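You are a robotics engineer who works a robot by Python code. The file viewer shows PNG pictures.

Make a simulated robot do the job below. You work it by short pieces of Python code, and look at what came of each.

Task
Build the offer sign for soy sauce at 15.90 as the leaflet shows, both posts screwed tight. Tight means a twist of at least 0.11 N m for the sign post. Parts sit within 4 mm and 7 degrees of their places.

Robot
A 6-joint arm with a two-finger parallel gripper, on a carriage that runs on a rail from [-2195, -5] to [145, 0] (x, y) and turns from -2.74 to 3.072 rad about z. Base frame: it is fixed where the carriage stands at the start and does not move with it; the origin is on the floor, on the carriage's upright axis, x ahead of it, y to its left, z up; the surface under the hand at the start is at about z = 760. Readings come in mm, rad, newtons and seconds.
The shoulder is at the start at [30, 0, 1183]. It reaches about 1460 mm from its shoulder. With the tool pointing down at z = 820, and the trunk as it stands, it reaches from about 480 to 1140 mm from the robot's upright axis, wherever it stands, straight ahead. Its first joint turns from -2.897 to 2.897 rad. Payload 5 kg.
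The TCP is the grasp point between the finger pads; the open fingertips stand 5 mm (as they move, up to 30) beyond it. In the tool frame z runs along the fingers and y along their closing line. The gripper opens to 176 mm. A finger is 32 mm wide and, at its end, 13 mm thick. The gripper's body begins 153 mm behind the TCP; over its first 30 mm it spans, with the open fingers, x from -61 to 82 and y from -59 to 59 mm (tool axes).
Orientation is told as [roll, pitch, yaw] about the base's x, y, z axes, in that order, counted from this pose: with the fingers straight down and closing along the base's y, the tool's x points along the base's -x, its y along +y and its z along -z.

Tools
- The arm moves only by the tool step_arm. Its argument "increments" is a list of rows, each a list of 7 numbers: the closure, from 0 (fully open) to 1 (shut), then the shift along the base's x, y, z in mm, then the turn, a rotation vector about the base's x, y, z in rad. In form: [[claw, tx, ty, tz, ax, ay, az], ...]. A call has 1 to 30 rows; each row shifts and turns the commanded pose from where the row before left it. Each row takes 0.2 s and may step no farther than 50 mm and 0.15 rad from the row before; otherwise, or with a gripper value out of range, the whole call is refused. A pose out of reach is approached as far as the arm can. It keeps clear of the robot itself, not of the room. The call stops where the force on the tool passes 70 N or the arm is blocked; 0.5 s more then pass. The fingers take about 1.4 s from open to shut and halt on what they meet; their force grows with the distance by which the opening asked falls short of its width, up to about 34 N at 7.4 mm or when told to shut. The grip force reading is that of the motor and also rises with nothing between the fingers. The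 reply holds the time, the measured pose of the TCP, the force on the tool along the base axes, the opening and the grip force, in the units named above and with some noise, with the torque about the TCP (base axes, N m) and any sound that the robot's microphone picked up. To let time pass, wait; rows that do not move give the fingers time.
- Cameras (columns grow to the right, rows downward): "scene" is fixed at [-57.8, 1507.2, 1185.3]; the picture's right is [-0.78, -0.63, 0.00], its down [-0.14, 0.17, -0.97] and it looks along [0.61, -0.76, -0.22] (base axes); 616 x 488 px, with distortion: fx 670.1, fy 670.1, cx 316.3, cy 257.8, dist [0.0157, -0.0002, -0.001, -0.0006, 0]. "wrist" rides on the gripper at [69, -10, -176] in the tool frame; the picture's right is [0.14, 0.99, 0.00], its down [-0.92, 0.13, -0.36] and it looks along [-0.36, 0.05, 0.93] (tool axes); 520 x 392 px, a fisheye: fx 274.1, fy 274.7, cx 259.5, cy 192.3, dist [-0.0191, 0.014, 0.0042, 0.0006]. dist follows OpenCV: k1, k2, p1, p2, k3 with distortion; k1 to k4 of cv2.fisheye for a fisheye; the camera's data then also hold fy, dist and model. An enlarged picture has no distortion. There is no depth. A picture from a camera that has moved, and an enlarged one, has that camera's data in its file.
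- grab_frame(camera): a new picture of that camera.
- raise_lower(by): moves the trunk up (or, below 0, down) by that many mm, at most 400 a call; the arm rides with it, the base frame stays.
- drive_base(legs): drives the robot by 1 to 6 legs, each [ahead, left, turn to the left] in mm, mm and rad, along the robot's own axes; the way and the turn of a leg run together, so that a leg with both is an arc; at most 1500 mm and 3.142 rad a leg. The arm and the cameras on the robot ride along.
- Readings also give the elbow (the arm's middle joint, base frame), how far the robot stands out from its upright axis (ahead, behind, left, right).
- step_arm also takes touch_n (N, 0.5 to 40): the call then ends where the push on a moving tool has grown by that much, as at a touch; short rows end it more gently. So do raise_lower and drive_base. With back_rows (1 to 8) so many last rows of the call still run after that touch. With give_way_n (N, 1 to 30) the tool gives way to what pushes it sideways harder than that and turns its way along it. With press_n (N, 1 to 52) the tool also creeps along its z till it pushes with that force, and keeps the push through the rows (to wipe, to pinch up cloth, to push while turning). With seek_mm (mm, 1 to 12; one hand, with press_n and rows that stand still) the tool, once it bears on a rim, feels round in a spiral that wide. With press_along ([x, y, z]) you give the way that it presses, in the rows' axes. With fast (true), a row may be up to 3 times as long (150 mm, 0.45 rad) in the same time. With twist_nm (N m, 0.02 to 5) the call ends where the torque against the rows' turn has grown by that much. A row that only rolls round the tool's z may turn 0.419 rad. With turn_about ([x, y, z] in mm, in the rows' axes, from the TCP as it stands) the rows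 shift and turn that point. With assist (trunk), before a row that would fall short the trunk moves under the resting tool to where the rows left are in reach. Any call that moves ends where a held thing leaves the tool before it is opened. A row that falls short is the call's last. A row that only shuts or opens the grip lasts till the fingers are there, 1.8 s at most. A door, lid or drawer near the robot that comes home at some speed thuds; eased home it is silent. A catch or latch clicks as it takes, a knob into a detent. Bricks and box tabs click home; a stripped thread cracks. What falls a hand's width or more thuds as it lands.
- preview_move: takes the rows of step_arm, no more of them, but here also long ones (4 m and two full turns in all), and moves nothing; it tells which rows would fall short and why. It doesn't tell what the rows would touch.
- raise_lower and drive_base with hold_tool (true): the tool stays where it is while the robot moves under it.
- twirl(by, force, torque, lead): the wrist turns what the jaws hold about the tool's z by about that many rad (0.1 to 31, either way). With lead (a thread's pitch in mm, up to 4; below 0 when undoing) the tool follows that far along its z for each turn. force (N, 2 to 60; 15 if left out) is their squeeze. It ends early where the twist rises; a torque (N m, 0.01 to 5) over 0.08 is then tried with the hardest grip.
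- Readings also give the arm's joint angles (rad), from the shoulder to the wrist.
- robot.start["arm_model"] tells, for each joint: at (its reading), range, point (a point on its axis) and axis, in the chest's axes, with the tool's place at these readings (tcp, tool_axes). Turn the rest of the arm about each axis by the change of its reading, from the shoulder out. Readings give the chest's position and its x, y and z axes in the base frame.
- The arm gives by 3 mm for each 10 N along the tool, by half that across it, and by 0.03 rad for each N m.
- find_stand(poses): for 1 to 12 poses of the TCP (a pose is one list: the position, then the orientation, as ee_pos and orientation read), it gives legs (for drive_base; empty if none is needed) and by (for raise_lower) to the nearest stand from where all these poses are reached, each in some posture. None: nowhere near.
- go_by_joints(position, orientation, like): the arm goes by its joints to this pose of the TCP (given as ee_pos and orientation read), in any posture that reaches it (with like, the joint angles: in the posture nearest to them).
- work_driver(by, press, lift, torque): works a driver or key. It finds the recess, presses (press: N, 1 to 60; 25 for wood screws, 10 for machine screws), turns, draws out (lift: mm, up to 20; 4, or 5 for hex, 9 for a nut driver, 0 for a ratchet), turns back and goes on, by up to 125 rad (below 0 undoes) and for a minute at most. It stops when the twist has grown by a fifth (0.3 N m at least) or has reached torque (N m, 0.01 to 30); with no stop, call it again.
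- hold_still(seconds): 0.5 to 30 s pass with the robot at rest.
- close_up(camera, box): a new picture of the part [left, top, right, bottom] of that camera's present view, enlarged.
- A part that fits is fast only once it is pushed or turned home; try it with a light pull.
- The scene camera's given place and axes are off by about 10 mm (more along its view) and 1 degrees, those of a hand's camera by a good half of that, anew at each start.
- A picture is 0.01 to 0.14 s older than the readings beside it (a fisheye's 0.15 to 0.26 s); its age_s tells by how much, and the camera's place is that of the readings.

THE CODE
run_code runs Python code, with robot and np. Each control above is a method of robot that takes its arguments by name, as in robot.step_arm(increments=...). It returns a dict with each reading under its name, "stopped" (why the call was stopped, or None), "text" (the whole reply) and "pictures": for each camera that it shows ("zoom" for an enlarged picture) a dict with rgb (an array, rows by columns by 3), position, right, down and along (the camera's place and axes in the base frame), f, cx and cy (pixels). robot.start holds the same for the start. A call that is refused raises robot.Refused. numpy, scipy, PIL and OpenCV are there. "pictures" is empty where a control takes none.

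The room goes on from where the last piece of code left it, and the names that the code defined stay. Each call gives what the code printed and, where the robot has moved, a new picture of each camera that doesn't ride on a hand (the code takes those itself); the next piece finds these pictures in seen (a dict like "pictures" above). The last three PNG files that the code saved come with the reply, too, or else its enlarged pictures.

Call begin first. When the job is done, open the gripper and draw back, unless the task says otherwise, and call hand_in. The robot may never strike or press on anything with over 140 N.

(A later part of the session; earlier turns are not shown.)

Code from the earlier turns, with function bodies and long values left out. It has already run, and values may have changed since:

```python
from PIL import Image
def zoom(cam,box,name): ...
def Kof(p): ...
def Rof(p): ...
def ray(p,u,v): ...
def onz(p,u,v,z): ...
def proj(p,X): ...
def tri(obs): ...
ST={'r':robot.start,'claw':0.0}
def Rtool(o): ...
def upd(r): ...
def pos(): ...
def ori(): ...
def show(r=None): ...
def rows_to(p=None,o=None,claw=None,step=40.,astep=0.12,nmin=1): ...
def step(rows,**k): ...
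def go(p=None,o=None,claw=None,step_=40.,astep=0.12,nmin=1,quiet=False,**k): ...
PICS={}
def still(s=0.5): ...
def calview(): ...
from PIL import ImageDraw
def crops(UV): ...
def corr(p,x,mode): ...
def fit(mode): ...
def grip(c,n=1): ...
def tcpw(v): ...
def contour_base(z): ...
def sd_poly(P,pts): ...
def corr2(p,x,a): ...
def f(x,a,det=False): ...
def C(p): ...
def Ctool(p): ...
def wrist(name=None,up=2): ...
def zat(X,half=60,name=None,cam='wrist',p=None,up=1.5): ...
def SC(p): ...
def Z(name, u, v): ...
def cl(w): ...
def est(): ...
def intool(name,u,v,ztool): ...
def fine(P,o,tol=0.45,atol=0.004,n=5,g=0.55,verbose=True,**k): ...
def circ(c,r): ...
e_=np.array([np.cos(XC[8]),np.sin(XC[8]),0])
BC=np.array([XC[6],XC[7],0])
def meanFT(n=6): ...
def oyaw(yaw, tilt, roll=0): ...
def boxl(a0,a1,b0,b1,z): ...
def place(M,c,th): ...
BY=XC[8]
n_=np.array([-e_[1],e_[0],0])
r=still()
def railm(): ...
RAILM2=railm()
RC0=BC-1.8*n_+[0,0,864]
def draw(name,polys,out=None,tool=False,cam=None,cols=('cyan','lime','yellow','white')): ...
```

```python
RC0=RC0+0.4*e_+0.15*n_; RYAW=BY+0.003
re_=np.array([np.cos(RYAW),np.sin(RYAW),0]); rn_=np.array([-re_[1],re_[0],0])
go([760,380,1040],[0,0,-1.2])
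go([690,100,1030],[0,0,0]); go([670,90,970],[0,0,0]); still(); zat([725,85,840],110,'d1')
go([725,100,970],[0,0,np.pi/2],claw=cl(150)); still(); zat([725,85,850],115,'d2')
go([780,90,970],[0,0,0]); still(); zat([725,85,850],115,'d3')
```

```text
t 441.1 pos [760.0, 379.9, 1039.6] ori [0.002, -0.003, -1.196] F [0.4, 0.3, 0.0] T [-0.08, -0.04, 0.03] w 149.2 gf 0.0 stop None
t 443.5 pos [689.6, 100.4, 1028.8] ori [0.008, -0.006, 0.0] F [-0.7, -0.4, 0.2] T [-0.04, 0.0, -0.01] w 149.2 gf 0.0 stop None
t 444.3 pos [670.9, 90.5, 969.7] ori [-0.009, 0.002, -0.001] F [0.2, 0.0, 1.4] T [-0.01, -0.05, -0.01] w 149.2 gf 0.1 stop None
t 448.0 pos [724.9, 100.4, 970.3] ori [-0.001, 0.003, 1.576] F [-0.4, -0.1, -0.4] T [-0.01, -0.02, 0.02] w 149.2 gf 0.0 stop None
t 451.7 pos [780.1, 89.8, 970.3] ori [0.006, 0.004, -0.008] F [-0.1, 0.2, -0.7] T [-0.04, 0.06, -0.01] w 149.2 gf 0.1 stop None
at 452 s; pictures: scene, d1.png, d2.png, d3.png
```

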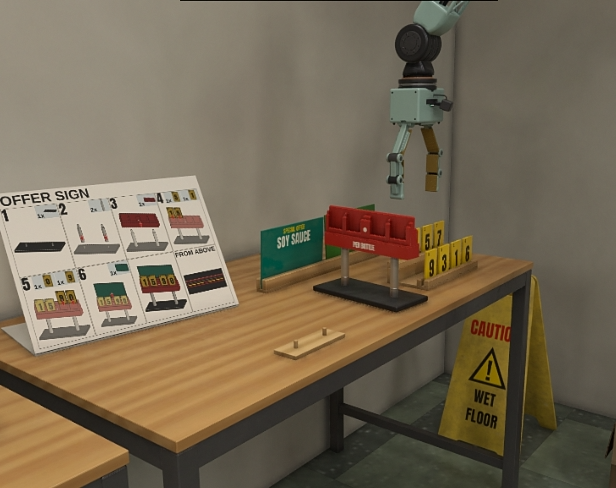

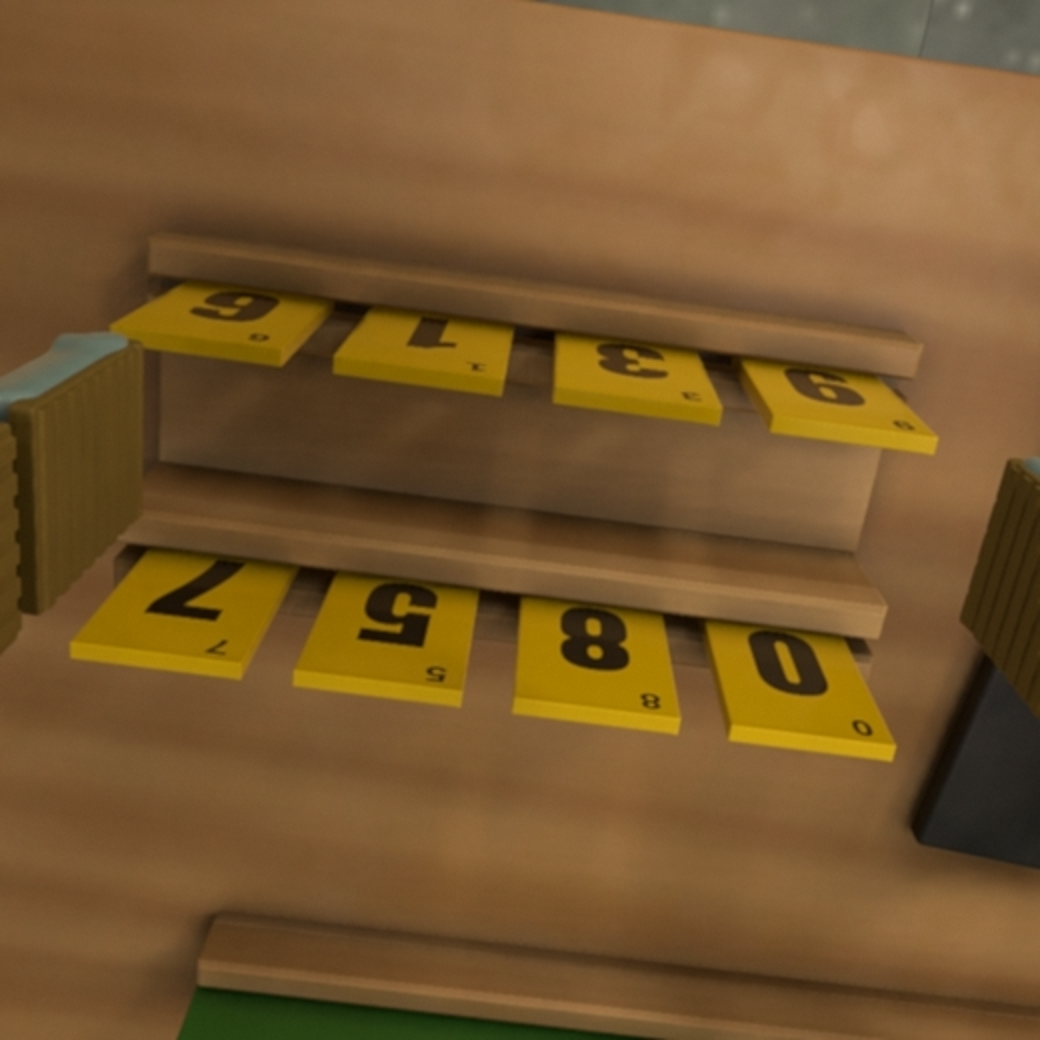

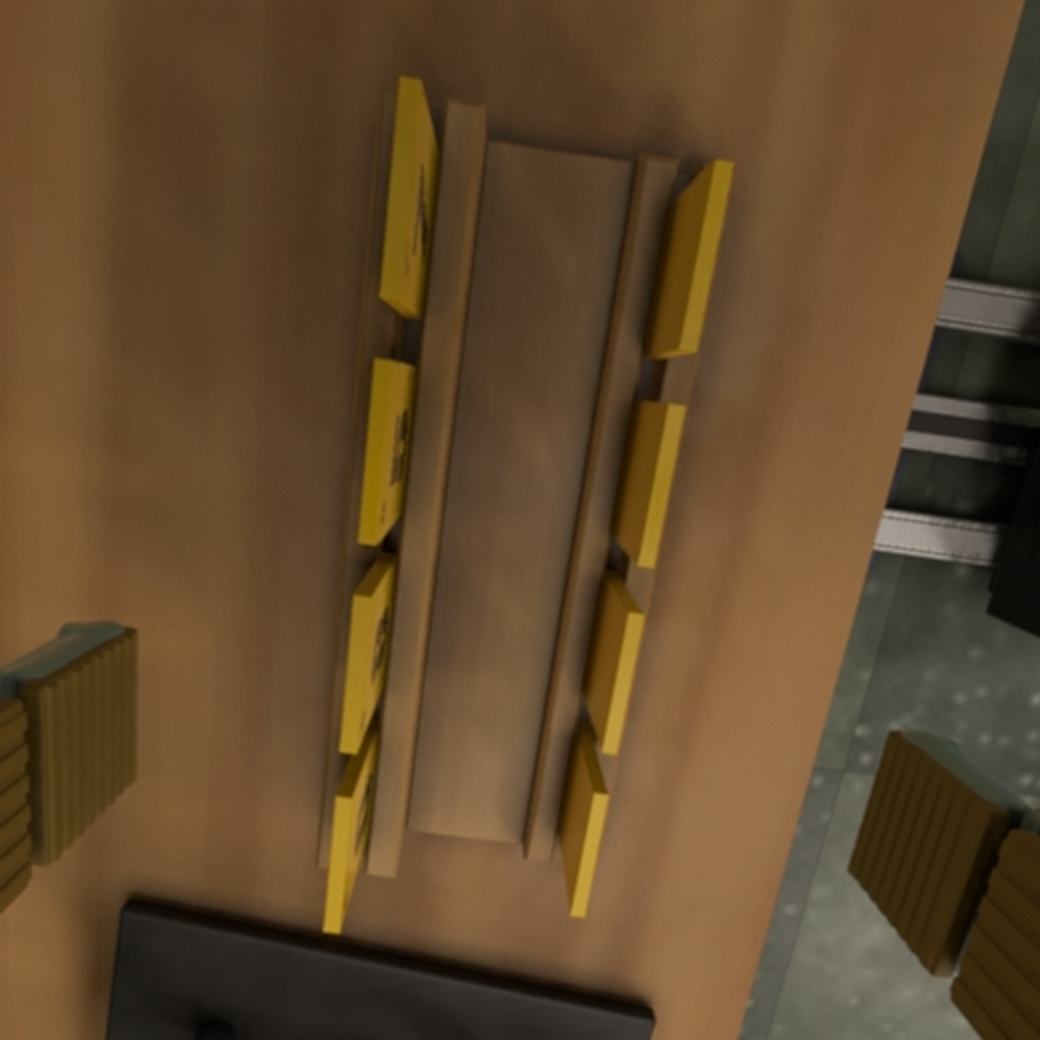

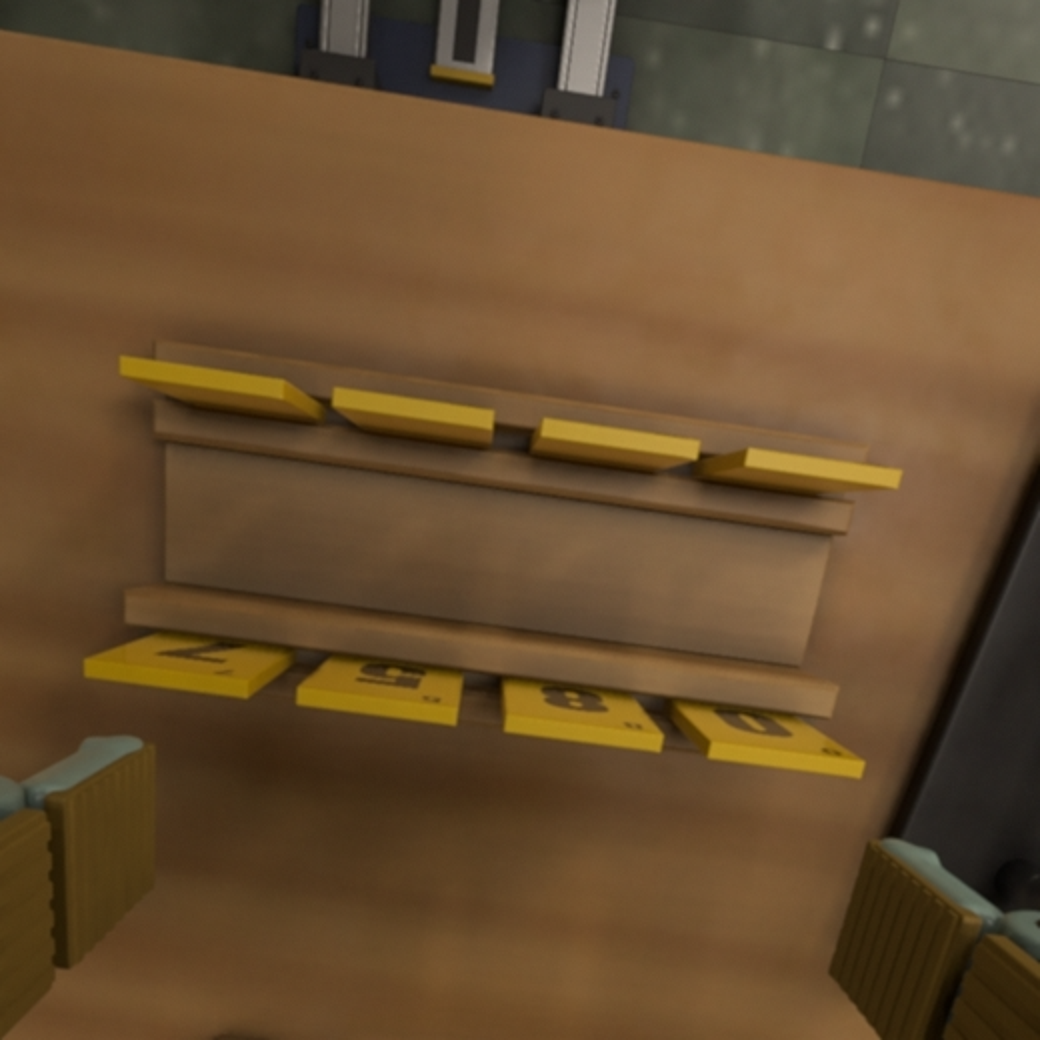

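```python
np.set_printoptions(precision=2,suppress=True,linewidth=160)
TP={'1':[((335,357),(686,405),(334,387)),((504,378),(654,568),(495,409)),((501,395),(638,566),(494,427)),((333,373),(669,404),(332,405))],
'9':[((772,416),(608,793),(749,448)),((938,436),(585,917),(902,470)),((934,453),(570,915),(898,489)),((770,432),(593,792),(746,467))],
'5':[((296,670),(393,361),(299,688)),((463,691),(376,545),(459,708)),((461,706),(358,543),(457,724)),((293,685),(375,359),(297,704))],
'0':[((730,725),(352,797),(710,742)),((895,745),(339,933),(864,761)),((892,761),(323,931),(861,777)),((729,741),(336,795),(708,758))]}
TILE={}
for k,v in TP.items():
    X=[tri([Z('d1',*a),Z('d2',*b),Z('d3',*c)]) for a,b,c in v]; P=np.array([x[0] for x in X])
    d=P[1]+P[2]-P[0]-P[3]; TILE[k]=P.mean(0)
    print(k,P.mean(0),'w',np.linalg.norm(d)/2,'t',np.linalg.norm(P[2]+P[3]-P[0]-P[1])/2,'ang',np.arctan2(d[1],d[0]),max(x[1].max() for x in X))
zat([700,90,810],60,'s1',cam='scene')
```

```text
1 [684.98  51.55 847.05] w 46.02538155232573 t 4.706739742325161 ang 1.5748787494652419 0.6254733911612449
9 [685.43 171.84 846.11] w 46.128418921988064 t 5.073744094715315 ang 1.5754150901243944 0.8238177742383542
5 [765.59  51.53 875.8 ] w 46.06043666701325 t 4.605566270859863 ang 1.573940874236374 0.6359716167798498
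0 [765.58 171.37 876.75] w 45.96081391595735 t 4.8832661906780075 ang 1.572642350247974 0.6798389796227787
at 452 s; pictures: s1.png
```

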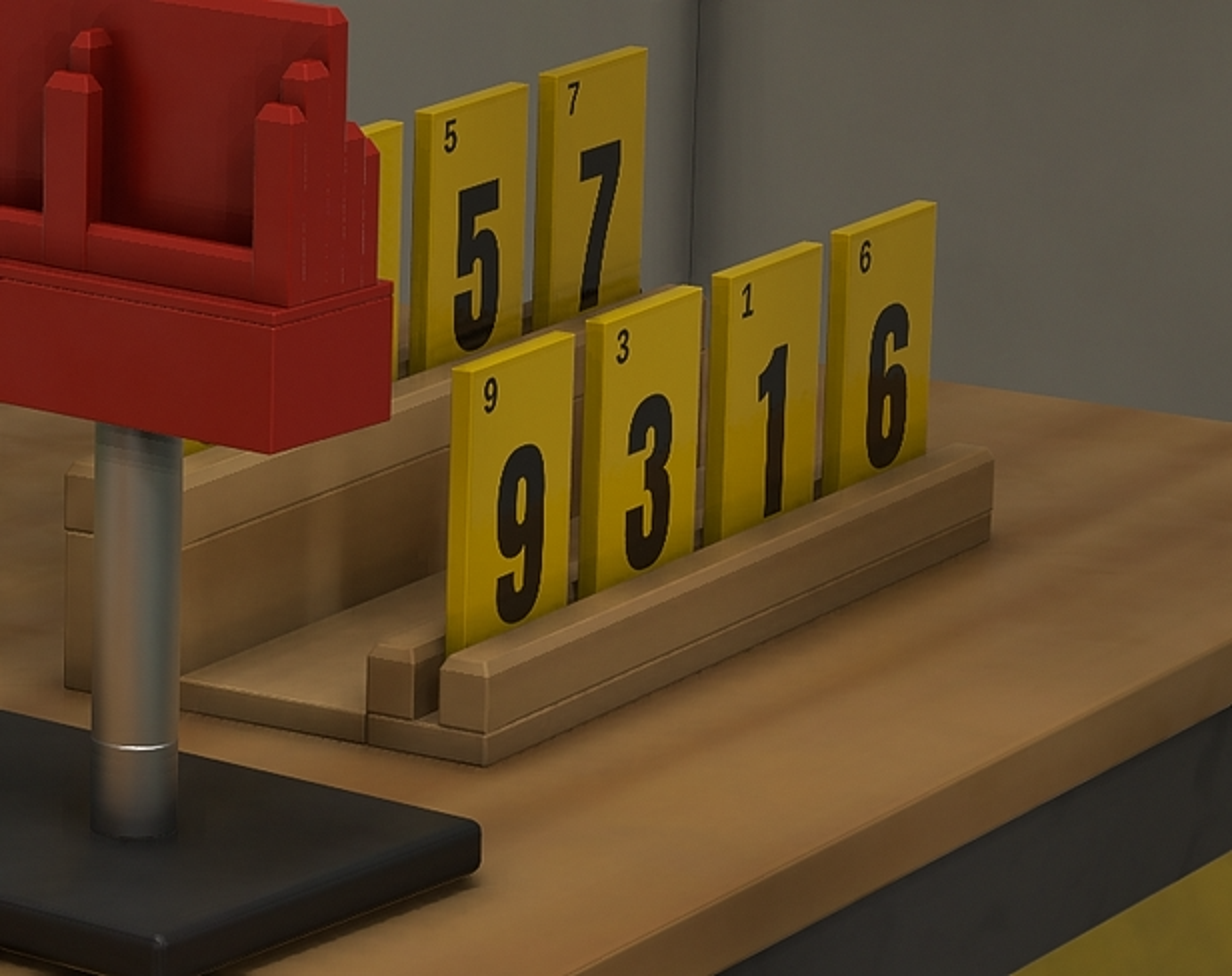

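```python
np.set_printoptions(precision=3,suppress=True,linewidth=160)
TY=np.pi/2+0.003
TILE['1'][2]=TILE['9'][2]=846.5; TILE['5'][2]=TILE['0'][2]=876.5
def tilem(w=46,t=5,h=80):
    return [boxl(-w/2,w/2,-t/2,t/2,0),boxl(-w/2,w/2,-t/2,t/2,-h)]
def approach(k):
    T=TILE[k]
    go([T[0],T[1],960],[0,0,TY],claw=cl(30),quiet=True)
    go(T+[0,0,45],[0,0,TY],step_=25,quiet=True); still(); fine(T+[0,0,45],[0,0,TY],n=1,verbose=False)
    r=go(T+[0,0,7],[0,0,TY],step_=10,touch_n=4); assert not r['stopped']; still()
    print(fine(T+[0,0,7],[0,0,TY],n=3,tol=0.6,atol=0.004))
    zat(T+[0,-15,-20],55,'t1'); draw('t1',place(tilem(),T,TY))
go([720,70,990],[0,0,0.8])
approach('1')
zat(TILE['1'],52,'s1',cam='scene')
```

```text
t 453.9 pos [717.9, 69.4, 990.8] ori [-0.005, -0.006, 0.806] F [-0.5, 0.2, -0.1] T [0.05, -0.03, -0.03] w 149.2 gf 0.0 stop None
t 460.2 pos [685.1, 52.7, 854.7] ori [0.002, -0.01, 1.579] F [0.3, -1.3, 0.1] T [0.01, -0.04, 0.03] w 30.4 gf 0.1 stop None
  err [ 0.029 -0.964 -1.337] [-0.01  -0.    -0.006]
  err [-0.598 -0.717 -0.188] [-0.     0.005  0.005]
  err [ 1.312 -1.118 -0.066] [ 0.003 -0.001 -0.005]
(array([686.248,  50.814, 853.237]), array([ 0.006, -0.004,  1.568]))
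at 464 s; pictures: scene, t1.png, s1.png
```

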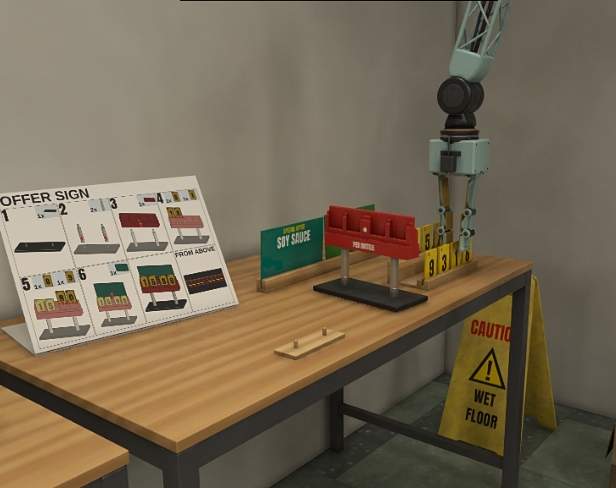

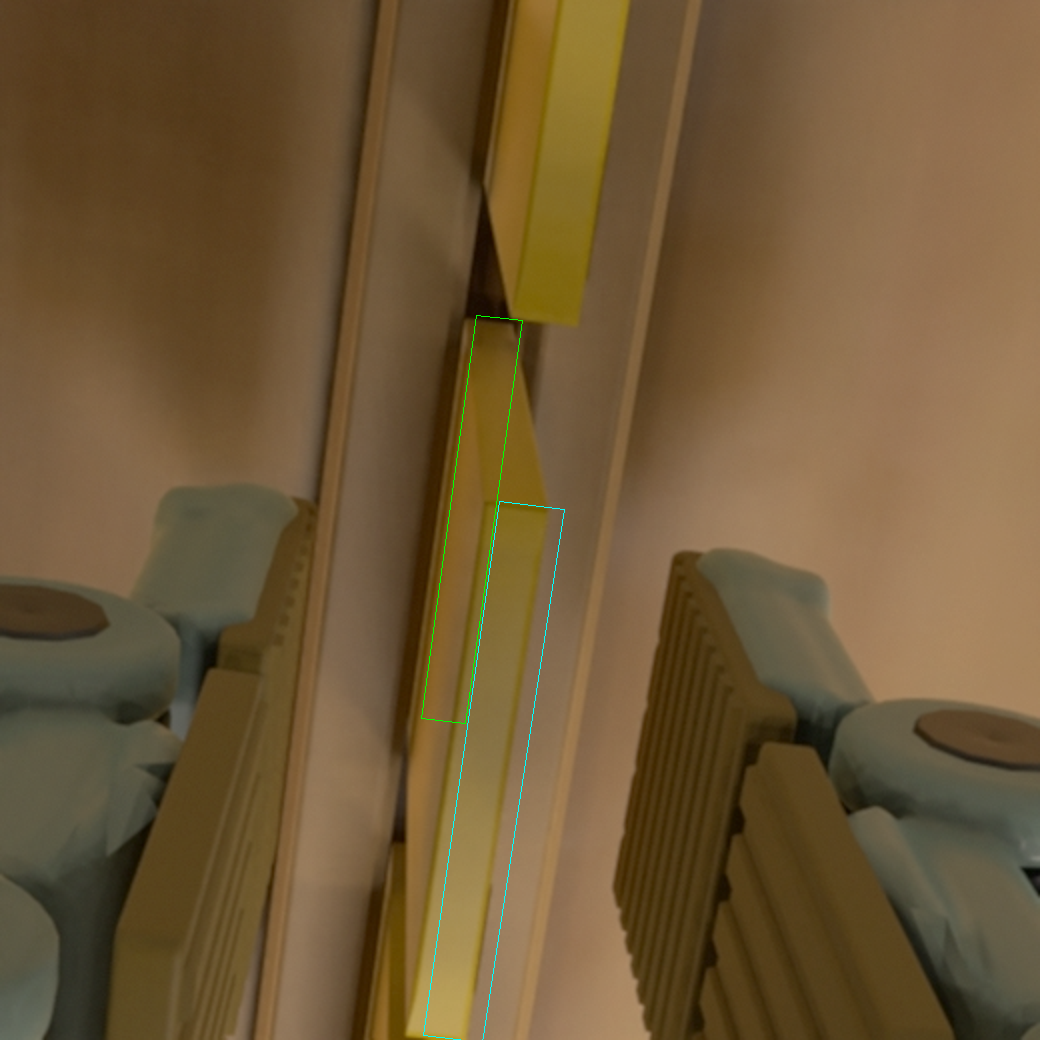

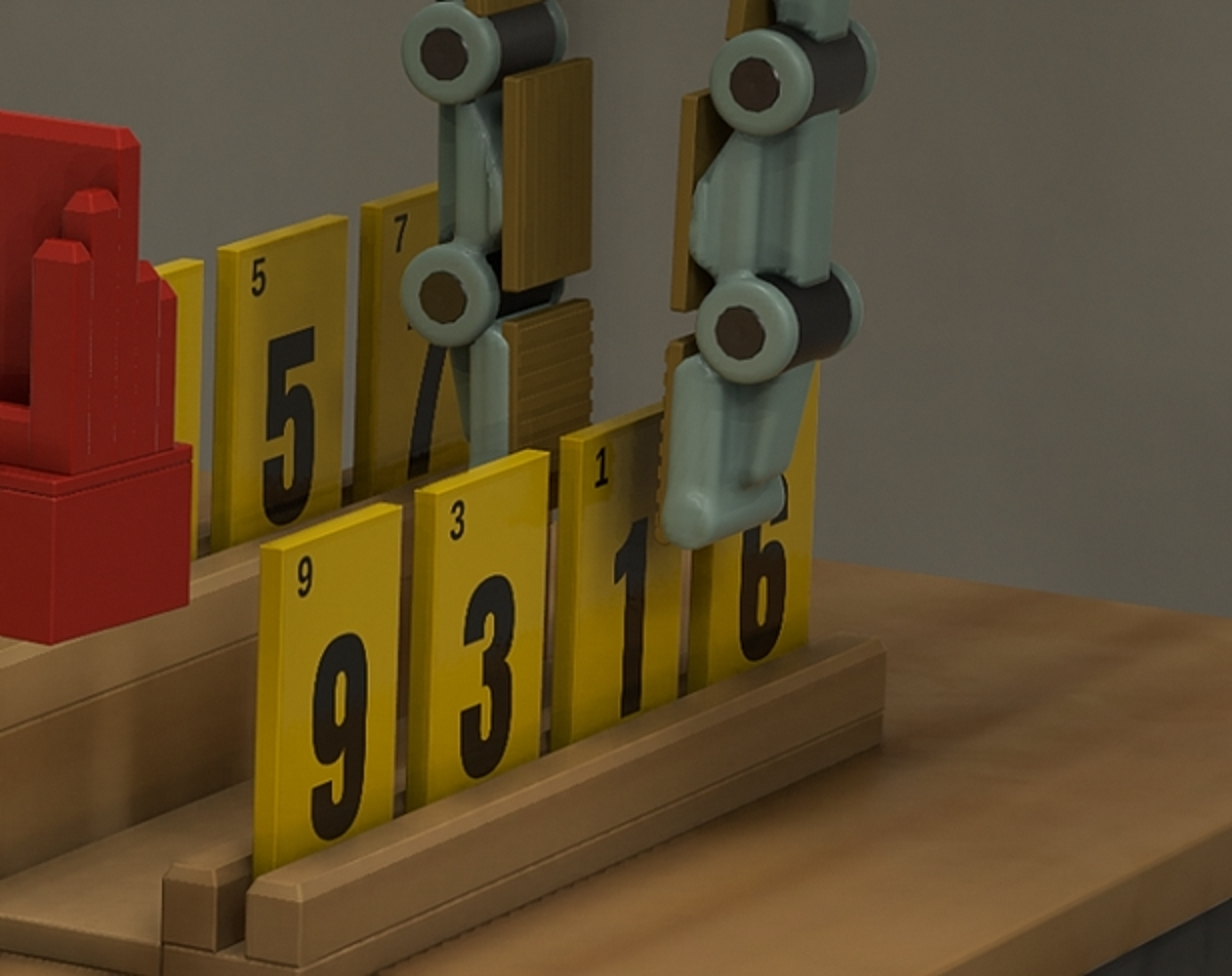

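```python
print(intool('t1',485,503,6.7),intool('t1',548,510,6.7),intool('t1',406,1035,6.7),intool('t1',465,319,86.7),intool('t1',511,323,86.7))
def lift_tile():
    grip(cl(12)); grip(1.0); r=still(); show(); print(r.get('mean force'),est())
    r=step([[1,0,0,3,0,0,0]]*8,touch_n=6); show(); assert not r['stopped']
    step([[1,0,0,25,0,0,0]]*4); still(); show()
lift_tile()
zat(tcpw([15,0,30]),55,'t2'); draw('t2',[m*[1,1,-1]+[0,0,6.7] for m in tilem()],tool=True)
```

```text
[21.993 -2.507  6.7  ] [22.095  2.364  6.7  ] [-23.828  -2.578   6.7  ] [22.   -2.99 86.7 ] [22.234  1.948 86.7  ]
t 465.4 pos [686.5, 51.0, 853.7] ori [0.006, -0.004, 1.568] F [0.6, -0.4, 0.3] T [-0.01, 0.0, -0.03] w 4.8 gf 30.5 stop None
[-0.03, 0.09, -0.08] (array([686.244,  50.813, 853.137]), array([ 0.006, -0.004,  1.568]))
t 467.4 pos [683.9, 51.8, 877.5] ori [0.006, -0.004, 1.568] F [0.4, 0.4, -0.5] T [-0.01, 0.0, 0.03] w 4.8 gf 30.8 stop None
t 469.2 pos [685.6, 50.1, 977.8] ori [0.001, -0.005, 1.569] F [-0.3, -0.4, -0.3] T [-0.01, -0.05, 0.0] w 4.8 gf 30.8 stop None
at 469 s; pictures: scene, t2.png
```

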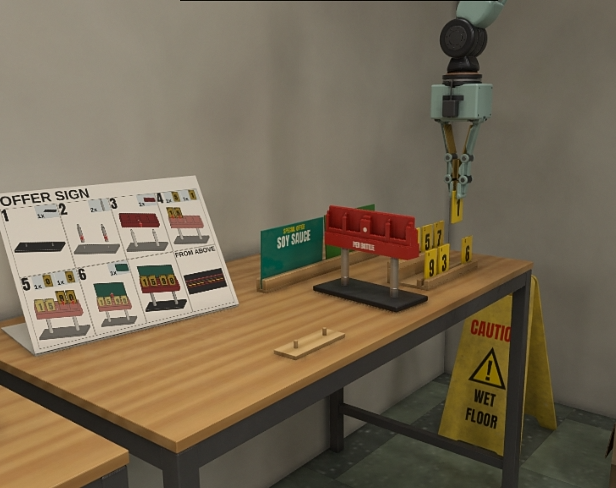

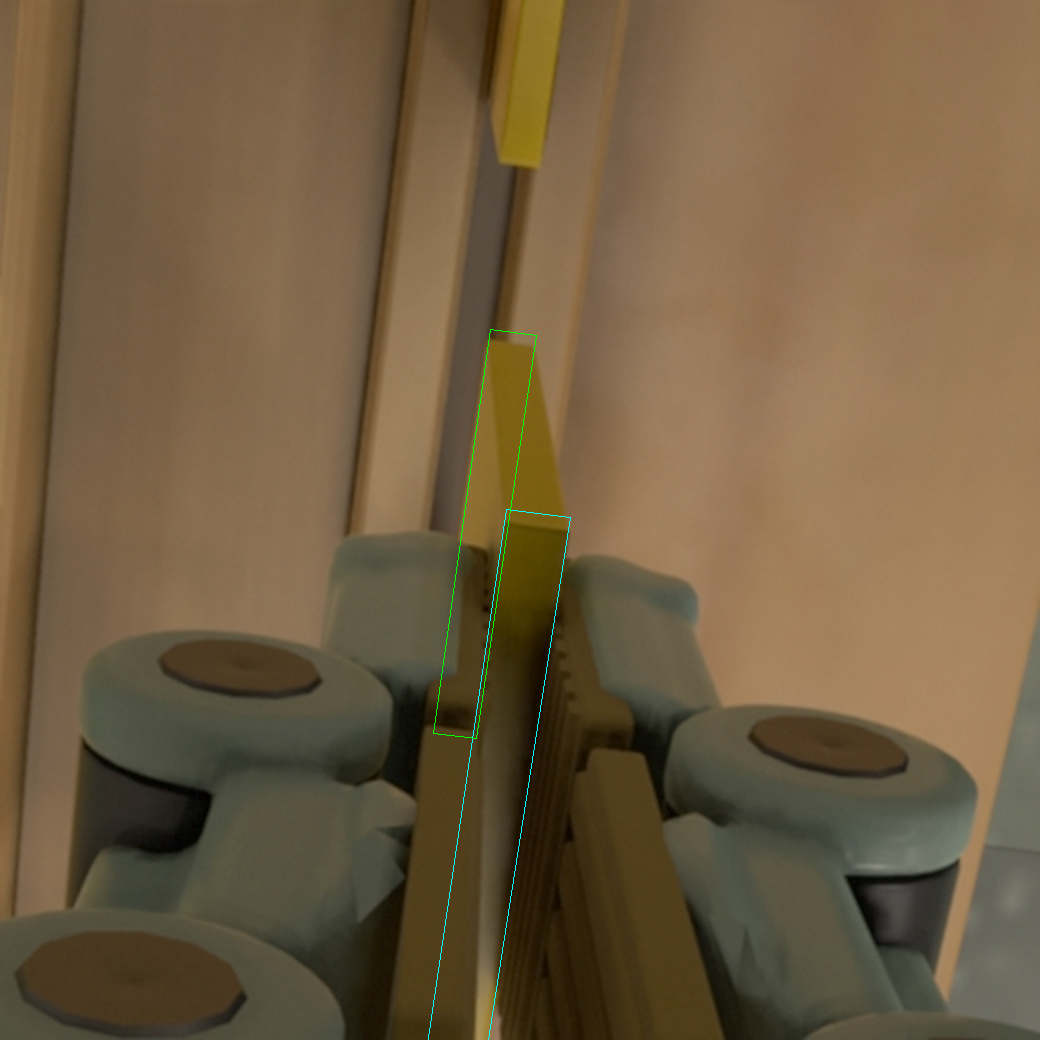

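```python
PE={'1':86.6,'5':33.8,'9':-33.8,'0':-86.6}
def target(k,dx,zb,zt,n=6.9): 
    # dx: the tile's middle along the tool's x; zb: height of its lower edge; zt: that edge along the tool's z
    P=RC0+(PE[k]+dx)*re_+n*rn_; P[2]=zb+zt; return P
def look(k,dx,zt,name='t3'):
    e,eo=est(); Rt=Rtool(eo)
    zat(tcpw([15,0,zt]),44,name)
    tm=[(m*[1,1,-1]+[dx,0,zt-80])@Rt.T+e for m in tilem()]
    draw(name,place(RAILM2[1:2]+RAILM2[3:8],RC0,RYAW)+tm[1:],cols=('cyan',)*6+('lime',))
    b=e+Rt@[dx,0,zt]-RC0; print('bottom e,n,z',b@re_-PE[k],b@rn_,b[2]+864,'ori',eo-[0,0,RYAW])
def carry(k,dx,zt):
    p=pos(); go([p[0],p[1],1075],None,quiet=True)
    P=target(k,dx,957,zt); go([P[0],P[1],1075],[0,0,RYAW],quiet=True)
    go(P,[0,0,RYAW],step_=10,quiet=True); still(); fine(P,[0,0,RYAW],n=3,atol=0.004)
    look(k,dx,zt)
carry('1',-1.0,86.7)
zat(target('1',0,950,0),52,'s1',cam='scene')
```

```text
err [-0.14   0.671  0.769] [-0.004 -0.004 -0.003]
  err [-0.137  0.671  0.83 ] [-0.004 -0.004 -0.003]
  err [ 0.111 -0.146 -0.417] [ 0.002 -0.     0.005]
bottom e,n,z -0.13145550759610103 6.852822138495082 957.4143466668198 ori [-0.002 -0.    -0.005]
at 478 s; pictures: scene, t3.png, s1.png
```

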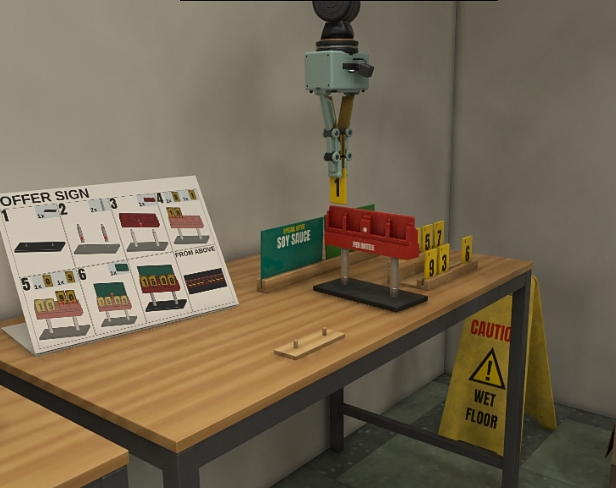

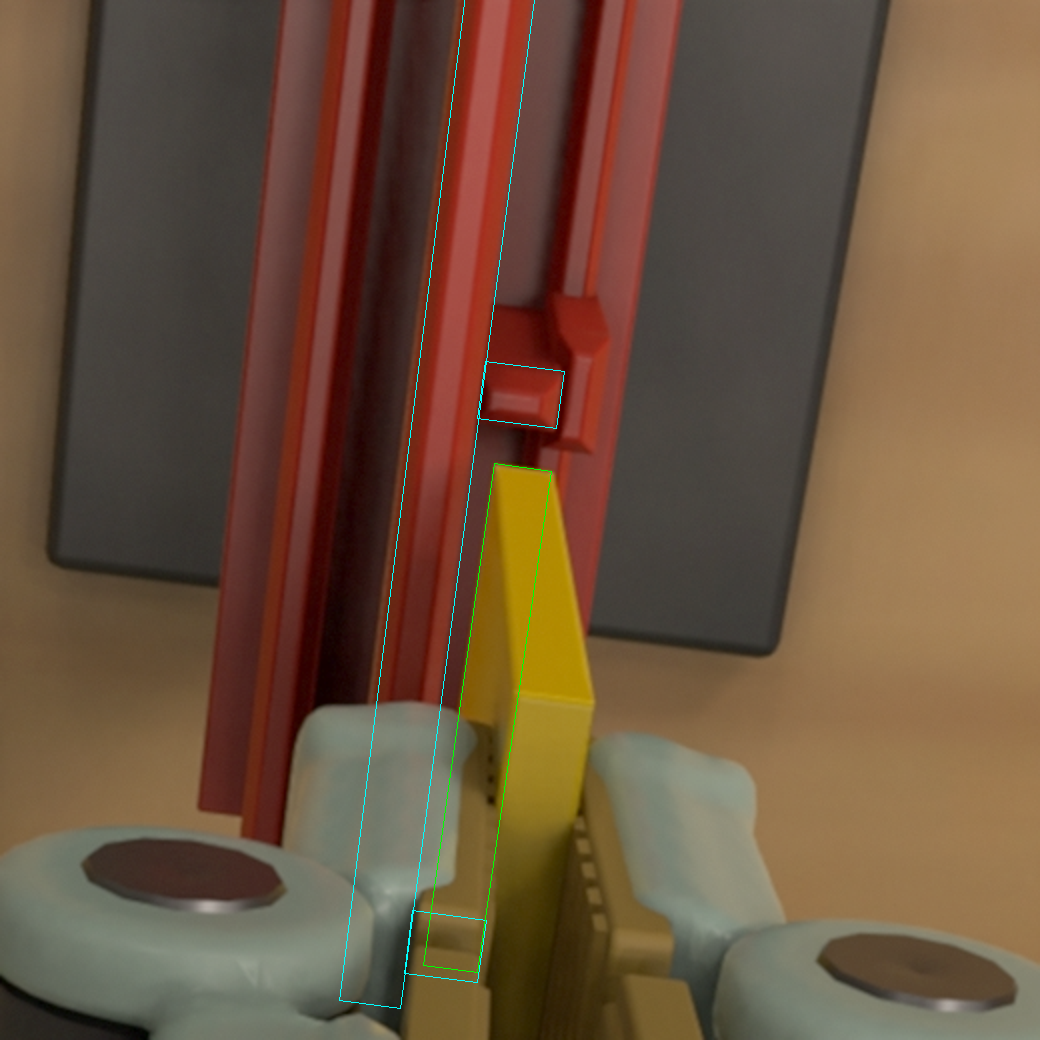

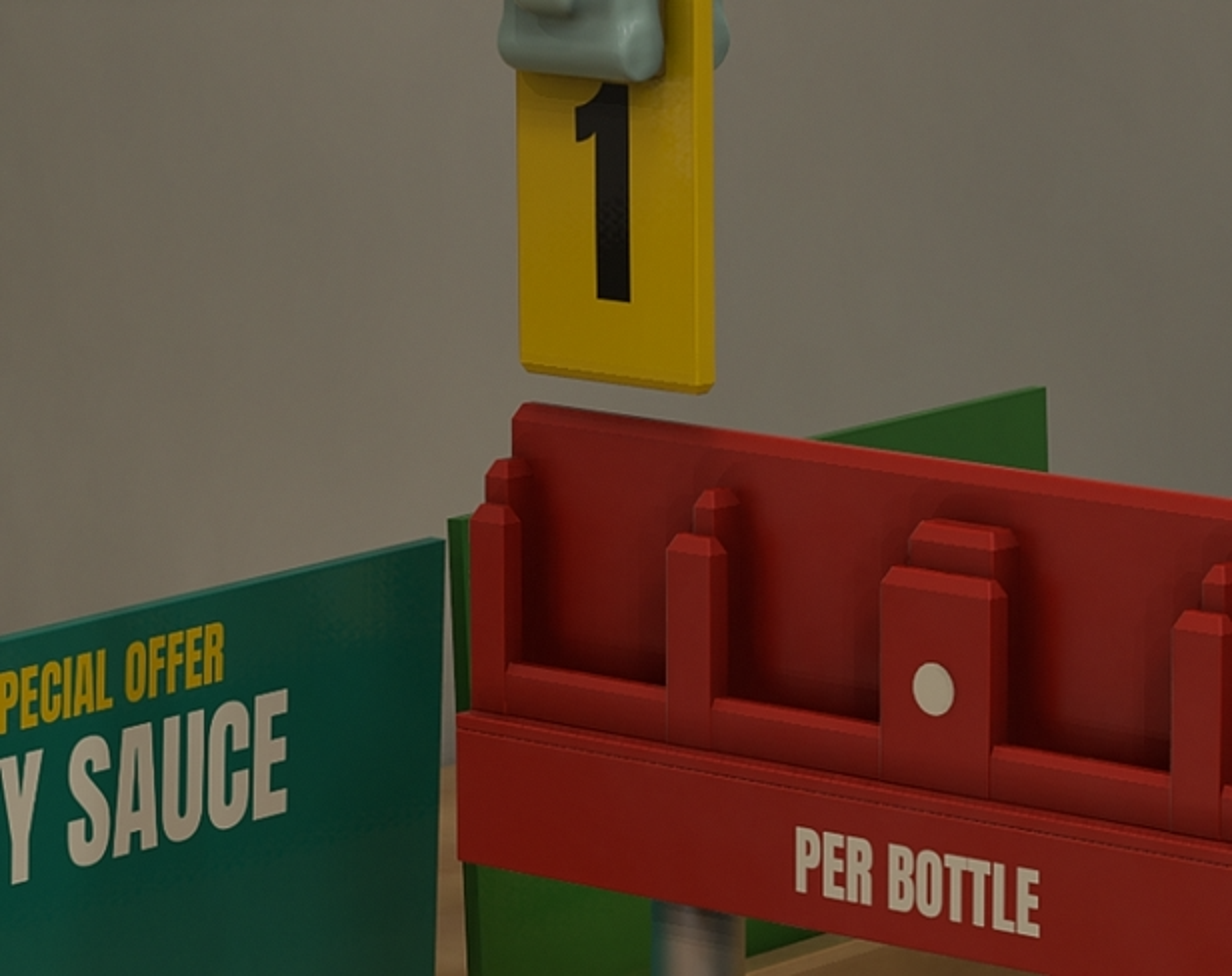

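```python
def lower(k,dx,zt,dist=68,tn=4):
    n=int(np.ceil(dist/2.3)); n=min(n,30)
    r=step([[1,0,0,-dist/n,0,0,0]]*n,touch_n=tn); show(); r=still(); print(r.get('mean force'),r['torque'])
    e,eo=est(); b=e+Rtool(eo)@[dx,0,zt]-RC0; print('bottom e,n,z',b@re_-PE[k],b@rn_,b[2]+864,'ori',eo-[0,0,RYAW]); return b[2]+864
lower('1',-1.0,86.7)
zat(target('1',0,935,0),52,'s1',cam='scene')
```

```text
t 484.1 pos [837.1, 319.7, 978.1] ori [-0.004, 0.0, -0.106] F [-1.0, -0.3, 0.1] T [0.02, 0.03, -0.01] w 4.8 gf 30.9 stop stopped in row 30: the force on the tool changed by as much as was asked; the commanded pose now lies on the row's line, as far along as the tool got
[0.01, 0.24, 0.54] [0.0, -0.03, -0.02]
bottom e,n,z -0.5637189938674396 7.090714193634612 891.1214538120229 ori [-0.003 -0.    -0.005]
at 485 s; pictures: scene, s1.png
```

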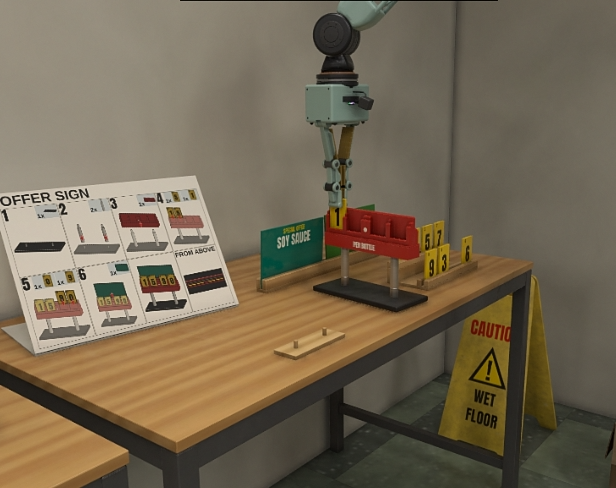

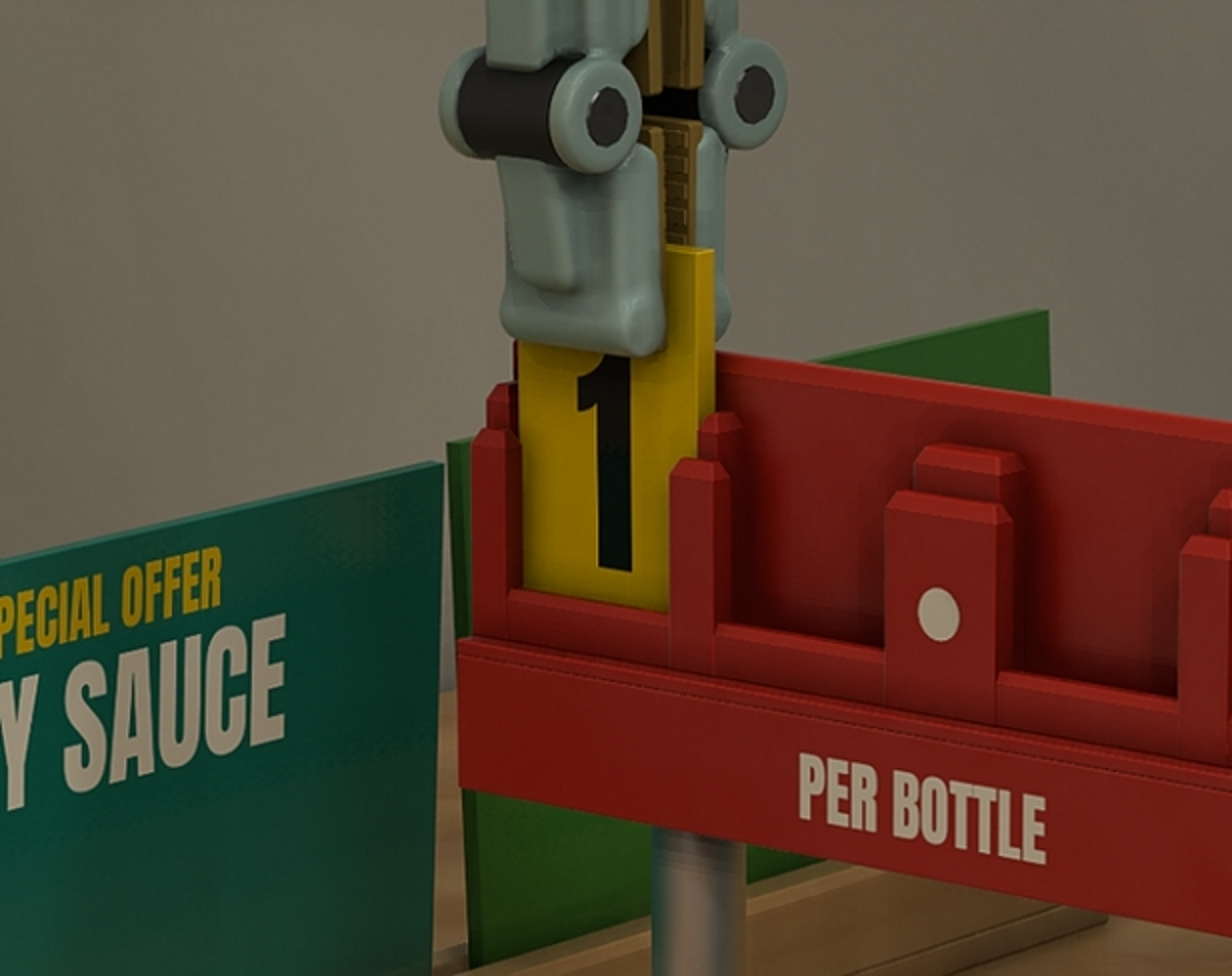

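```python
def release():
    grip(cl(20)); grip(cl(30)); show()
    step([[ST['claw'],0,0,10,0,0,0]]*2+[[ST['claw'],0,0,25,0,0,0]]*2); still(); show()
release()
zat(target('1',0,935,0),52,'s1',cam='scene')
```

```text
t 486.1 pos [837.1, 319.7, 978.1] ori [-0.004, -0.002, -0.099] F [0.2, -0.1, -0.5] T [-0.01, 0.01, 0.01] w 30.0 gf 0.0 stop None
t 487.9 pos [838.2, 320.1, 1049.1] ori [-0.004, -0.002, -0.099] F [0.0, -0.4, -0.1] T [-0.03, 0.01, 0.01] w 30.0 gf 0.1 stop None
at 488 s; pictures: scene, s1.png
```

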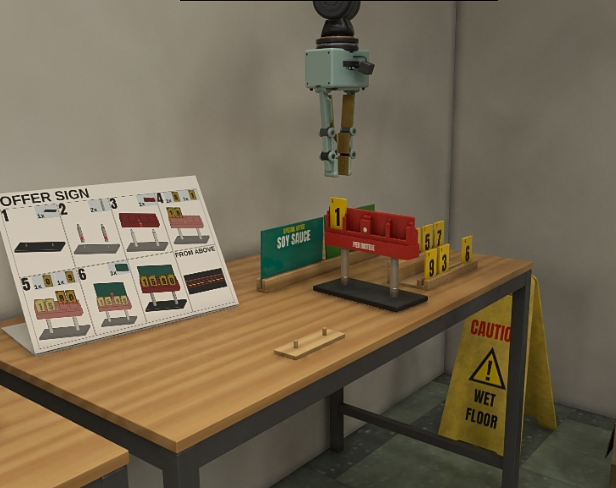

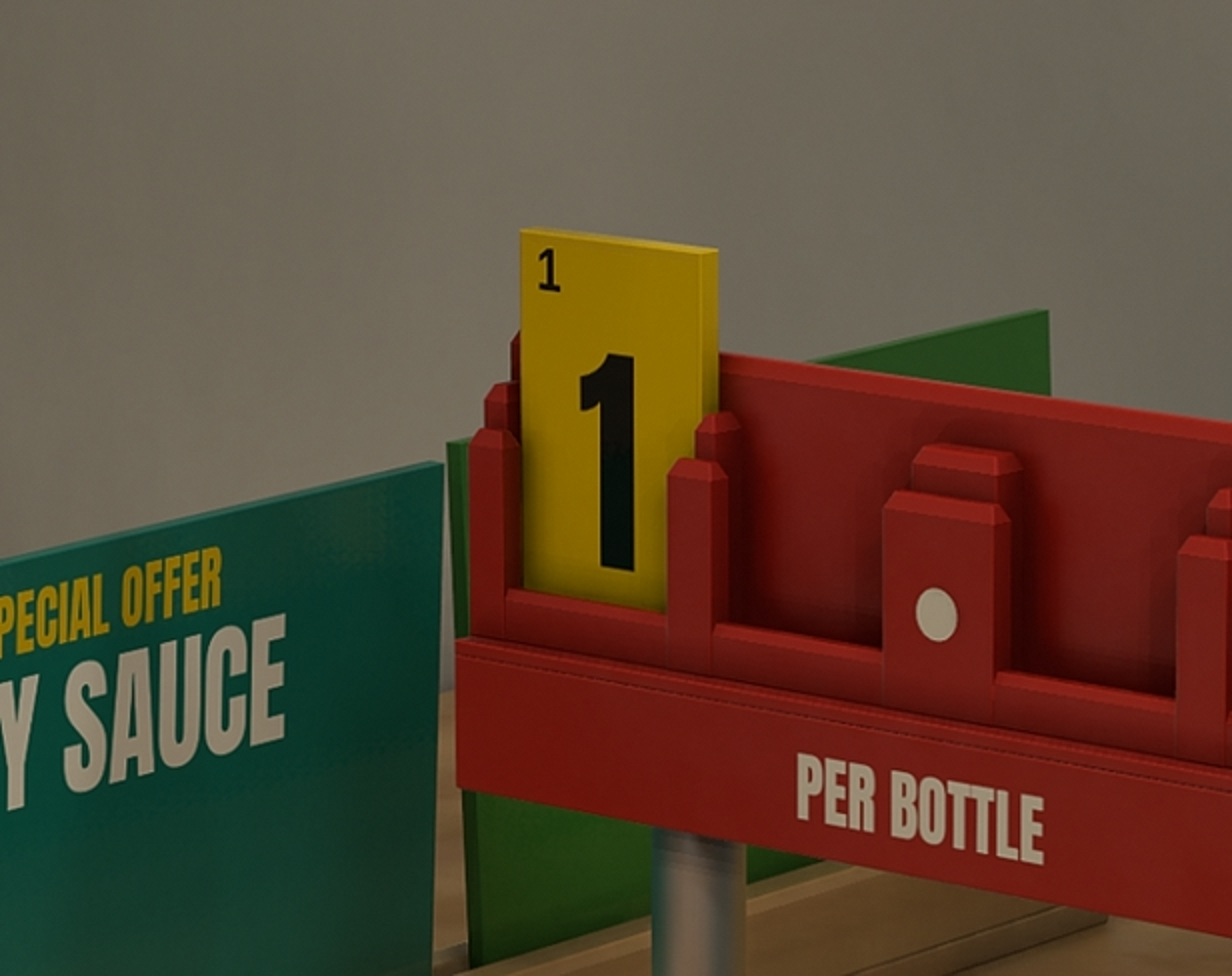

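```python
def approach(k):
    T=TILE[k]
    go([T[0],min(T[1],120),1050],[0,0,TY],claw=cl(30),quiet=True)
    go([T[0],T[1],980],[0,0,TY],quiet=True)
    go(T+[0,0,45],[0,0,TY],step_=25,quiet=True); still(); fine(T+[0,0,45],[0,0,TY],n=1,verbose=False)
    r=go(T+[0,0,7.5],[0,0,TY],step_=10,touch_n=4); assert not r['stopped']; still()
    e,eo=fine(T+[0,0,7.5],[0,0,TY],n=3,tol=0.7,atol=0.005); print(e,eo)
    zat(T+[0,-15,-20],55,'t1'); draw('t1',[m*[1,1,-1]+[0,0,e[2]-T[2]] for m in tilem()],tool=True)
    return e[2]-T[2]
dz=approach('5'); print(dz)
```

```text
t 496.3 pos [765.6, 52.4, 885.0] ori [0.006, -0.004, 1.572] F [0.4, 0.2, -0.4] T [-0.01, 0.0, 0.05] w 30.0 gf 0.0 stop None
  err [ 0.108 -0.558 -1.112] [-0.005 -0.006  0.002]
  err [0.012 0.135 0.509] [-0.004 -0.006  0.001]
  err [ 0.167 -0.981 -0.494] [ 0.002 -0.     0.002]
[765.117  50.639 883.31 ] [-0.004 -0.     1.578]
6.809776530150771
at 500 s; pictures: scene, t1.png
```

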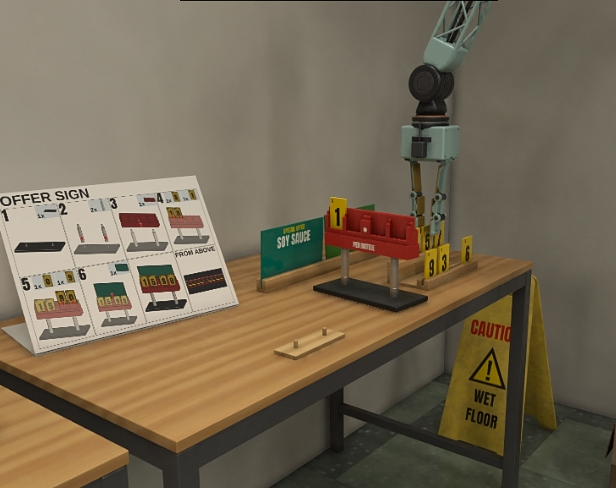

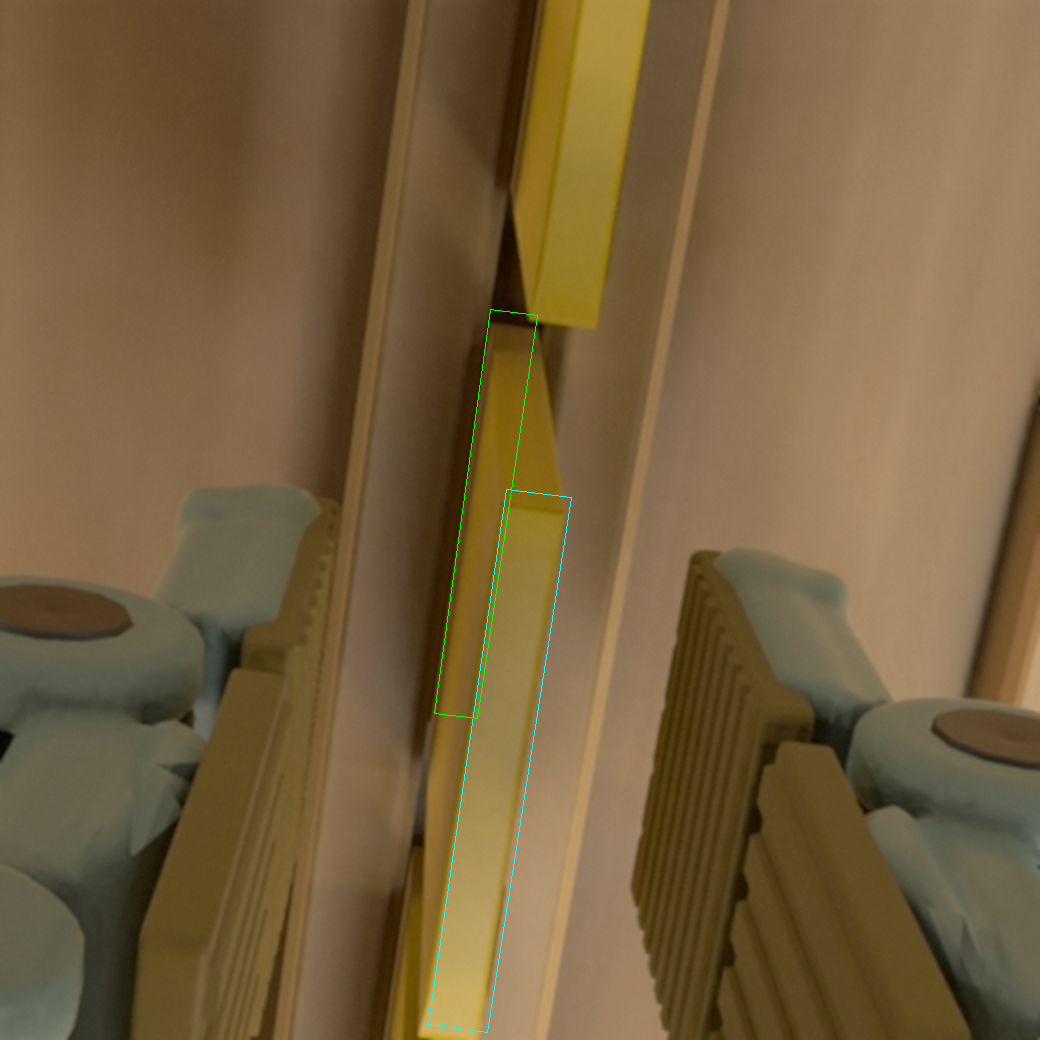

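```python
a=intool('t1',501,505,dz); b=intool('t1',563,513,dz); print(a,b); dx=(a[0]+b[0])/2-23
lift_tile()
carry('5',dx,80+dz)
zat(target('5',0,950,0),52,'s1',cam='scene')
```

```text
[21.707 -2.774  6.81 ] [21.721  2.038  6.81 ]
t 501.7 pos [764.9, 50.9, 883.4] ori [-0.004, 0.0, 1.578] F [0.4, -0.8, 1.4] T [-0.01, 0.02, 0.03] w 5.0 gf 30.2 stop None
[0.41, 0.33, -0.27] (array([765.11 ,  50.578, 883.21 ]), array([-0.004, -0.   ,  1.578]))
t 503.7 pos [766.4, 52.6, 909.0] ori [-0.006, 0.0, 1.578] F [-0.3, -0.3, -0.2] T [0.01, 0.0, -0.01] w 5.0 gf 31.1 stop None
t 505.5 pos [765.7, 51.3, 1007.7] ori [-0.006, 0.0, 1.578] F [0.0, -0.6, -0.6] T [0.02, -0.02, -0.01] w 5.0 gf 30.4 stop None
  err [-0.672 -0.283  0.809] [-0.003  0.    -0.001]
  err [-0.668 -0.283  0.911] [-0.003 -0.001 -0.001]
  err [-0.13  1.06 -0.16] [-0.002  0.     0.007]
bottom e,n,z 0.11942080382530662 6.118744836312412 956.720961522223 ori [0.004 0.    0.002]
at 514 s; pictures: scene, t3.png, s1.png
```

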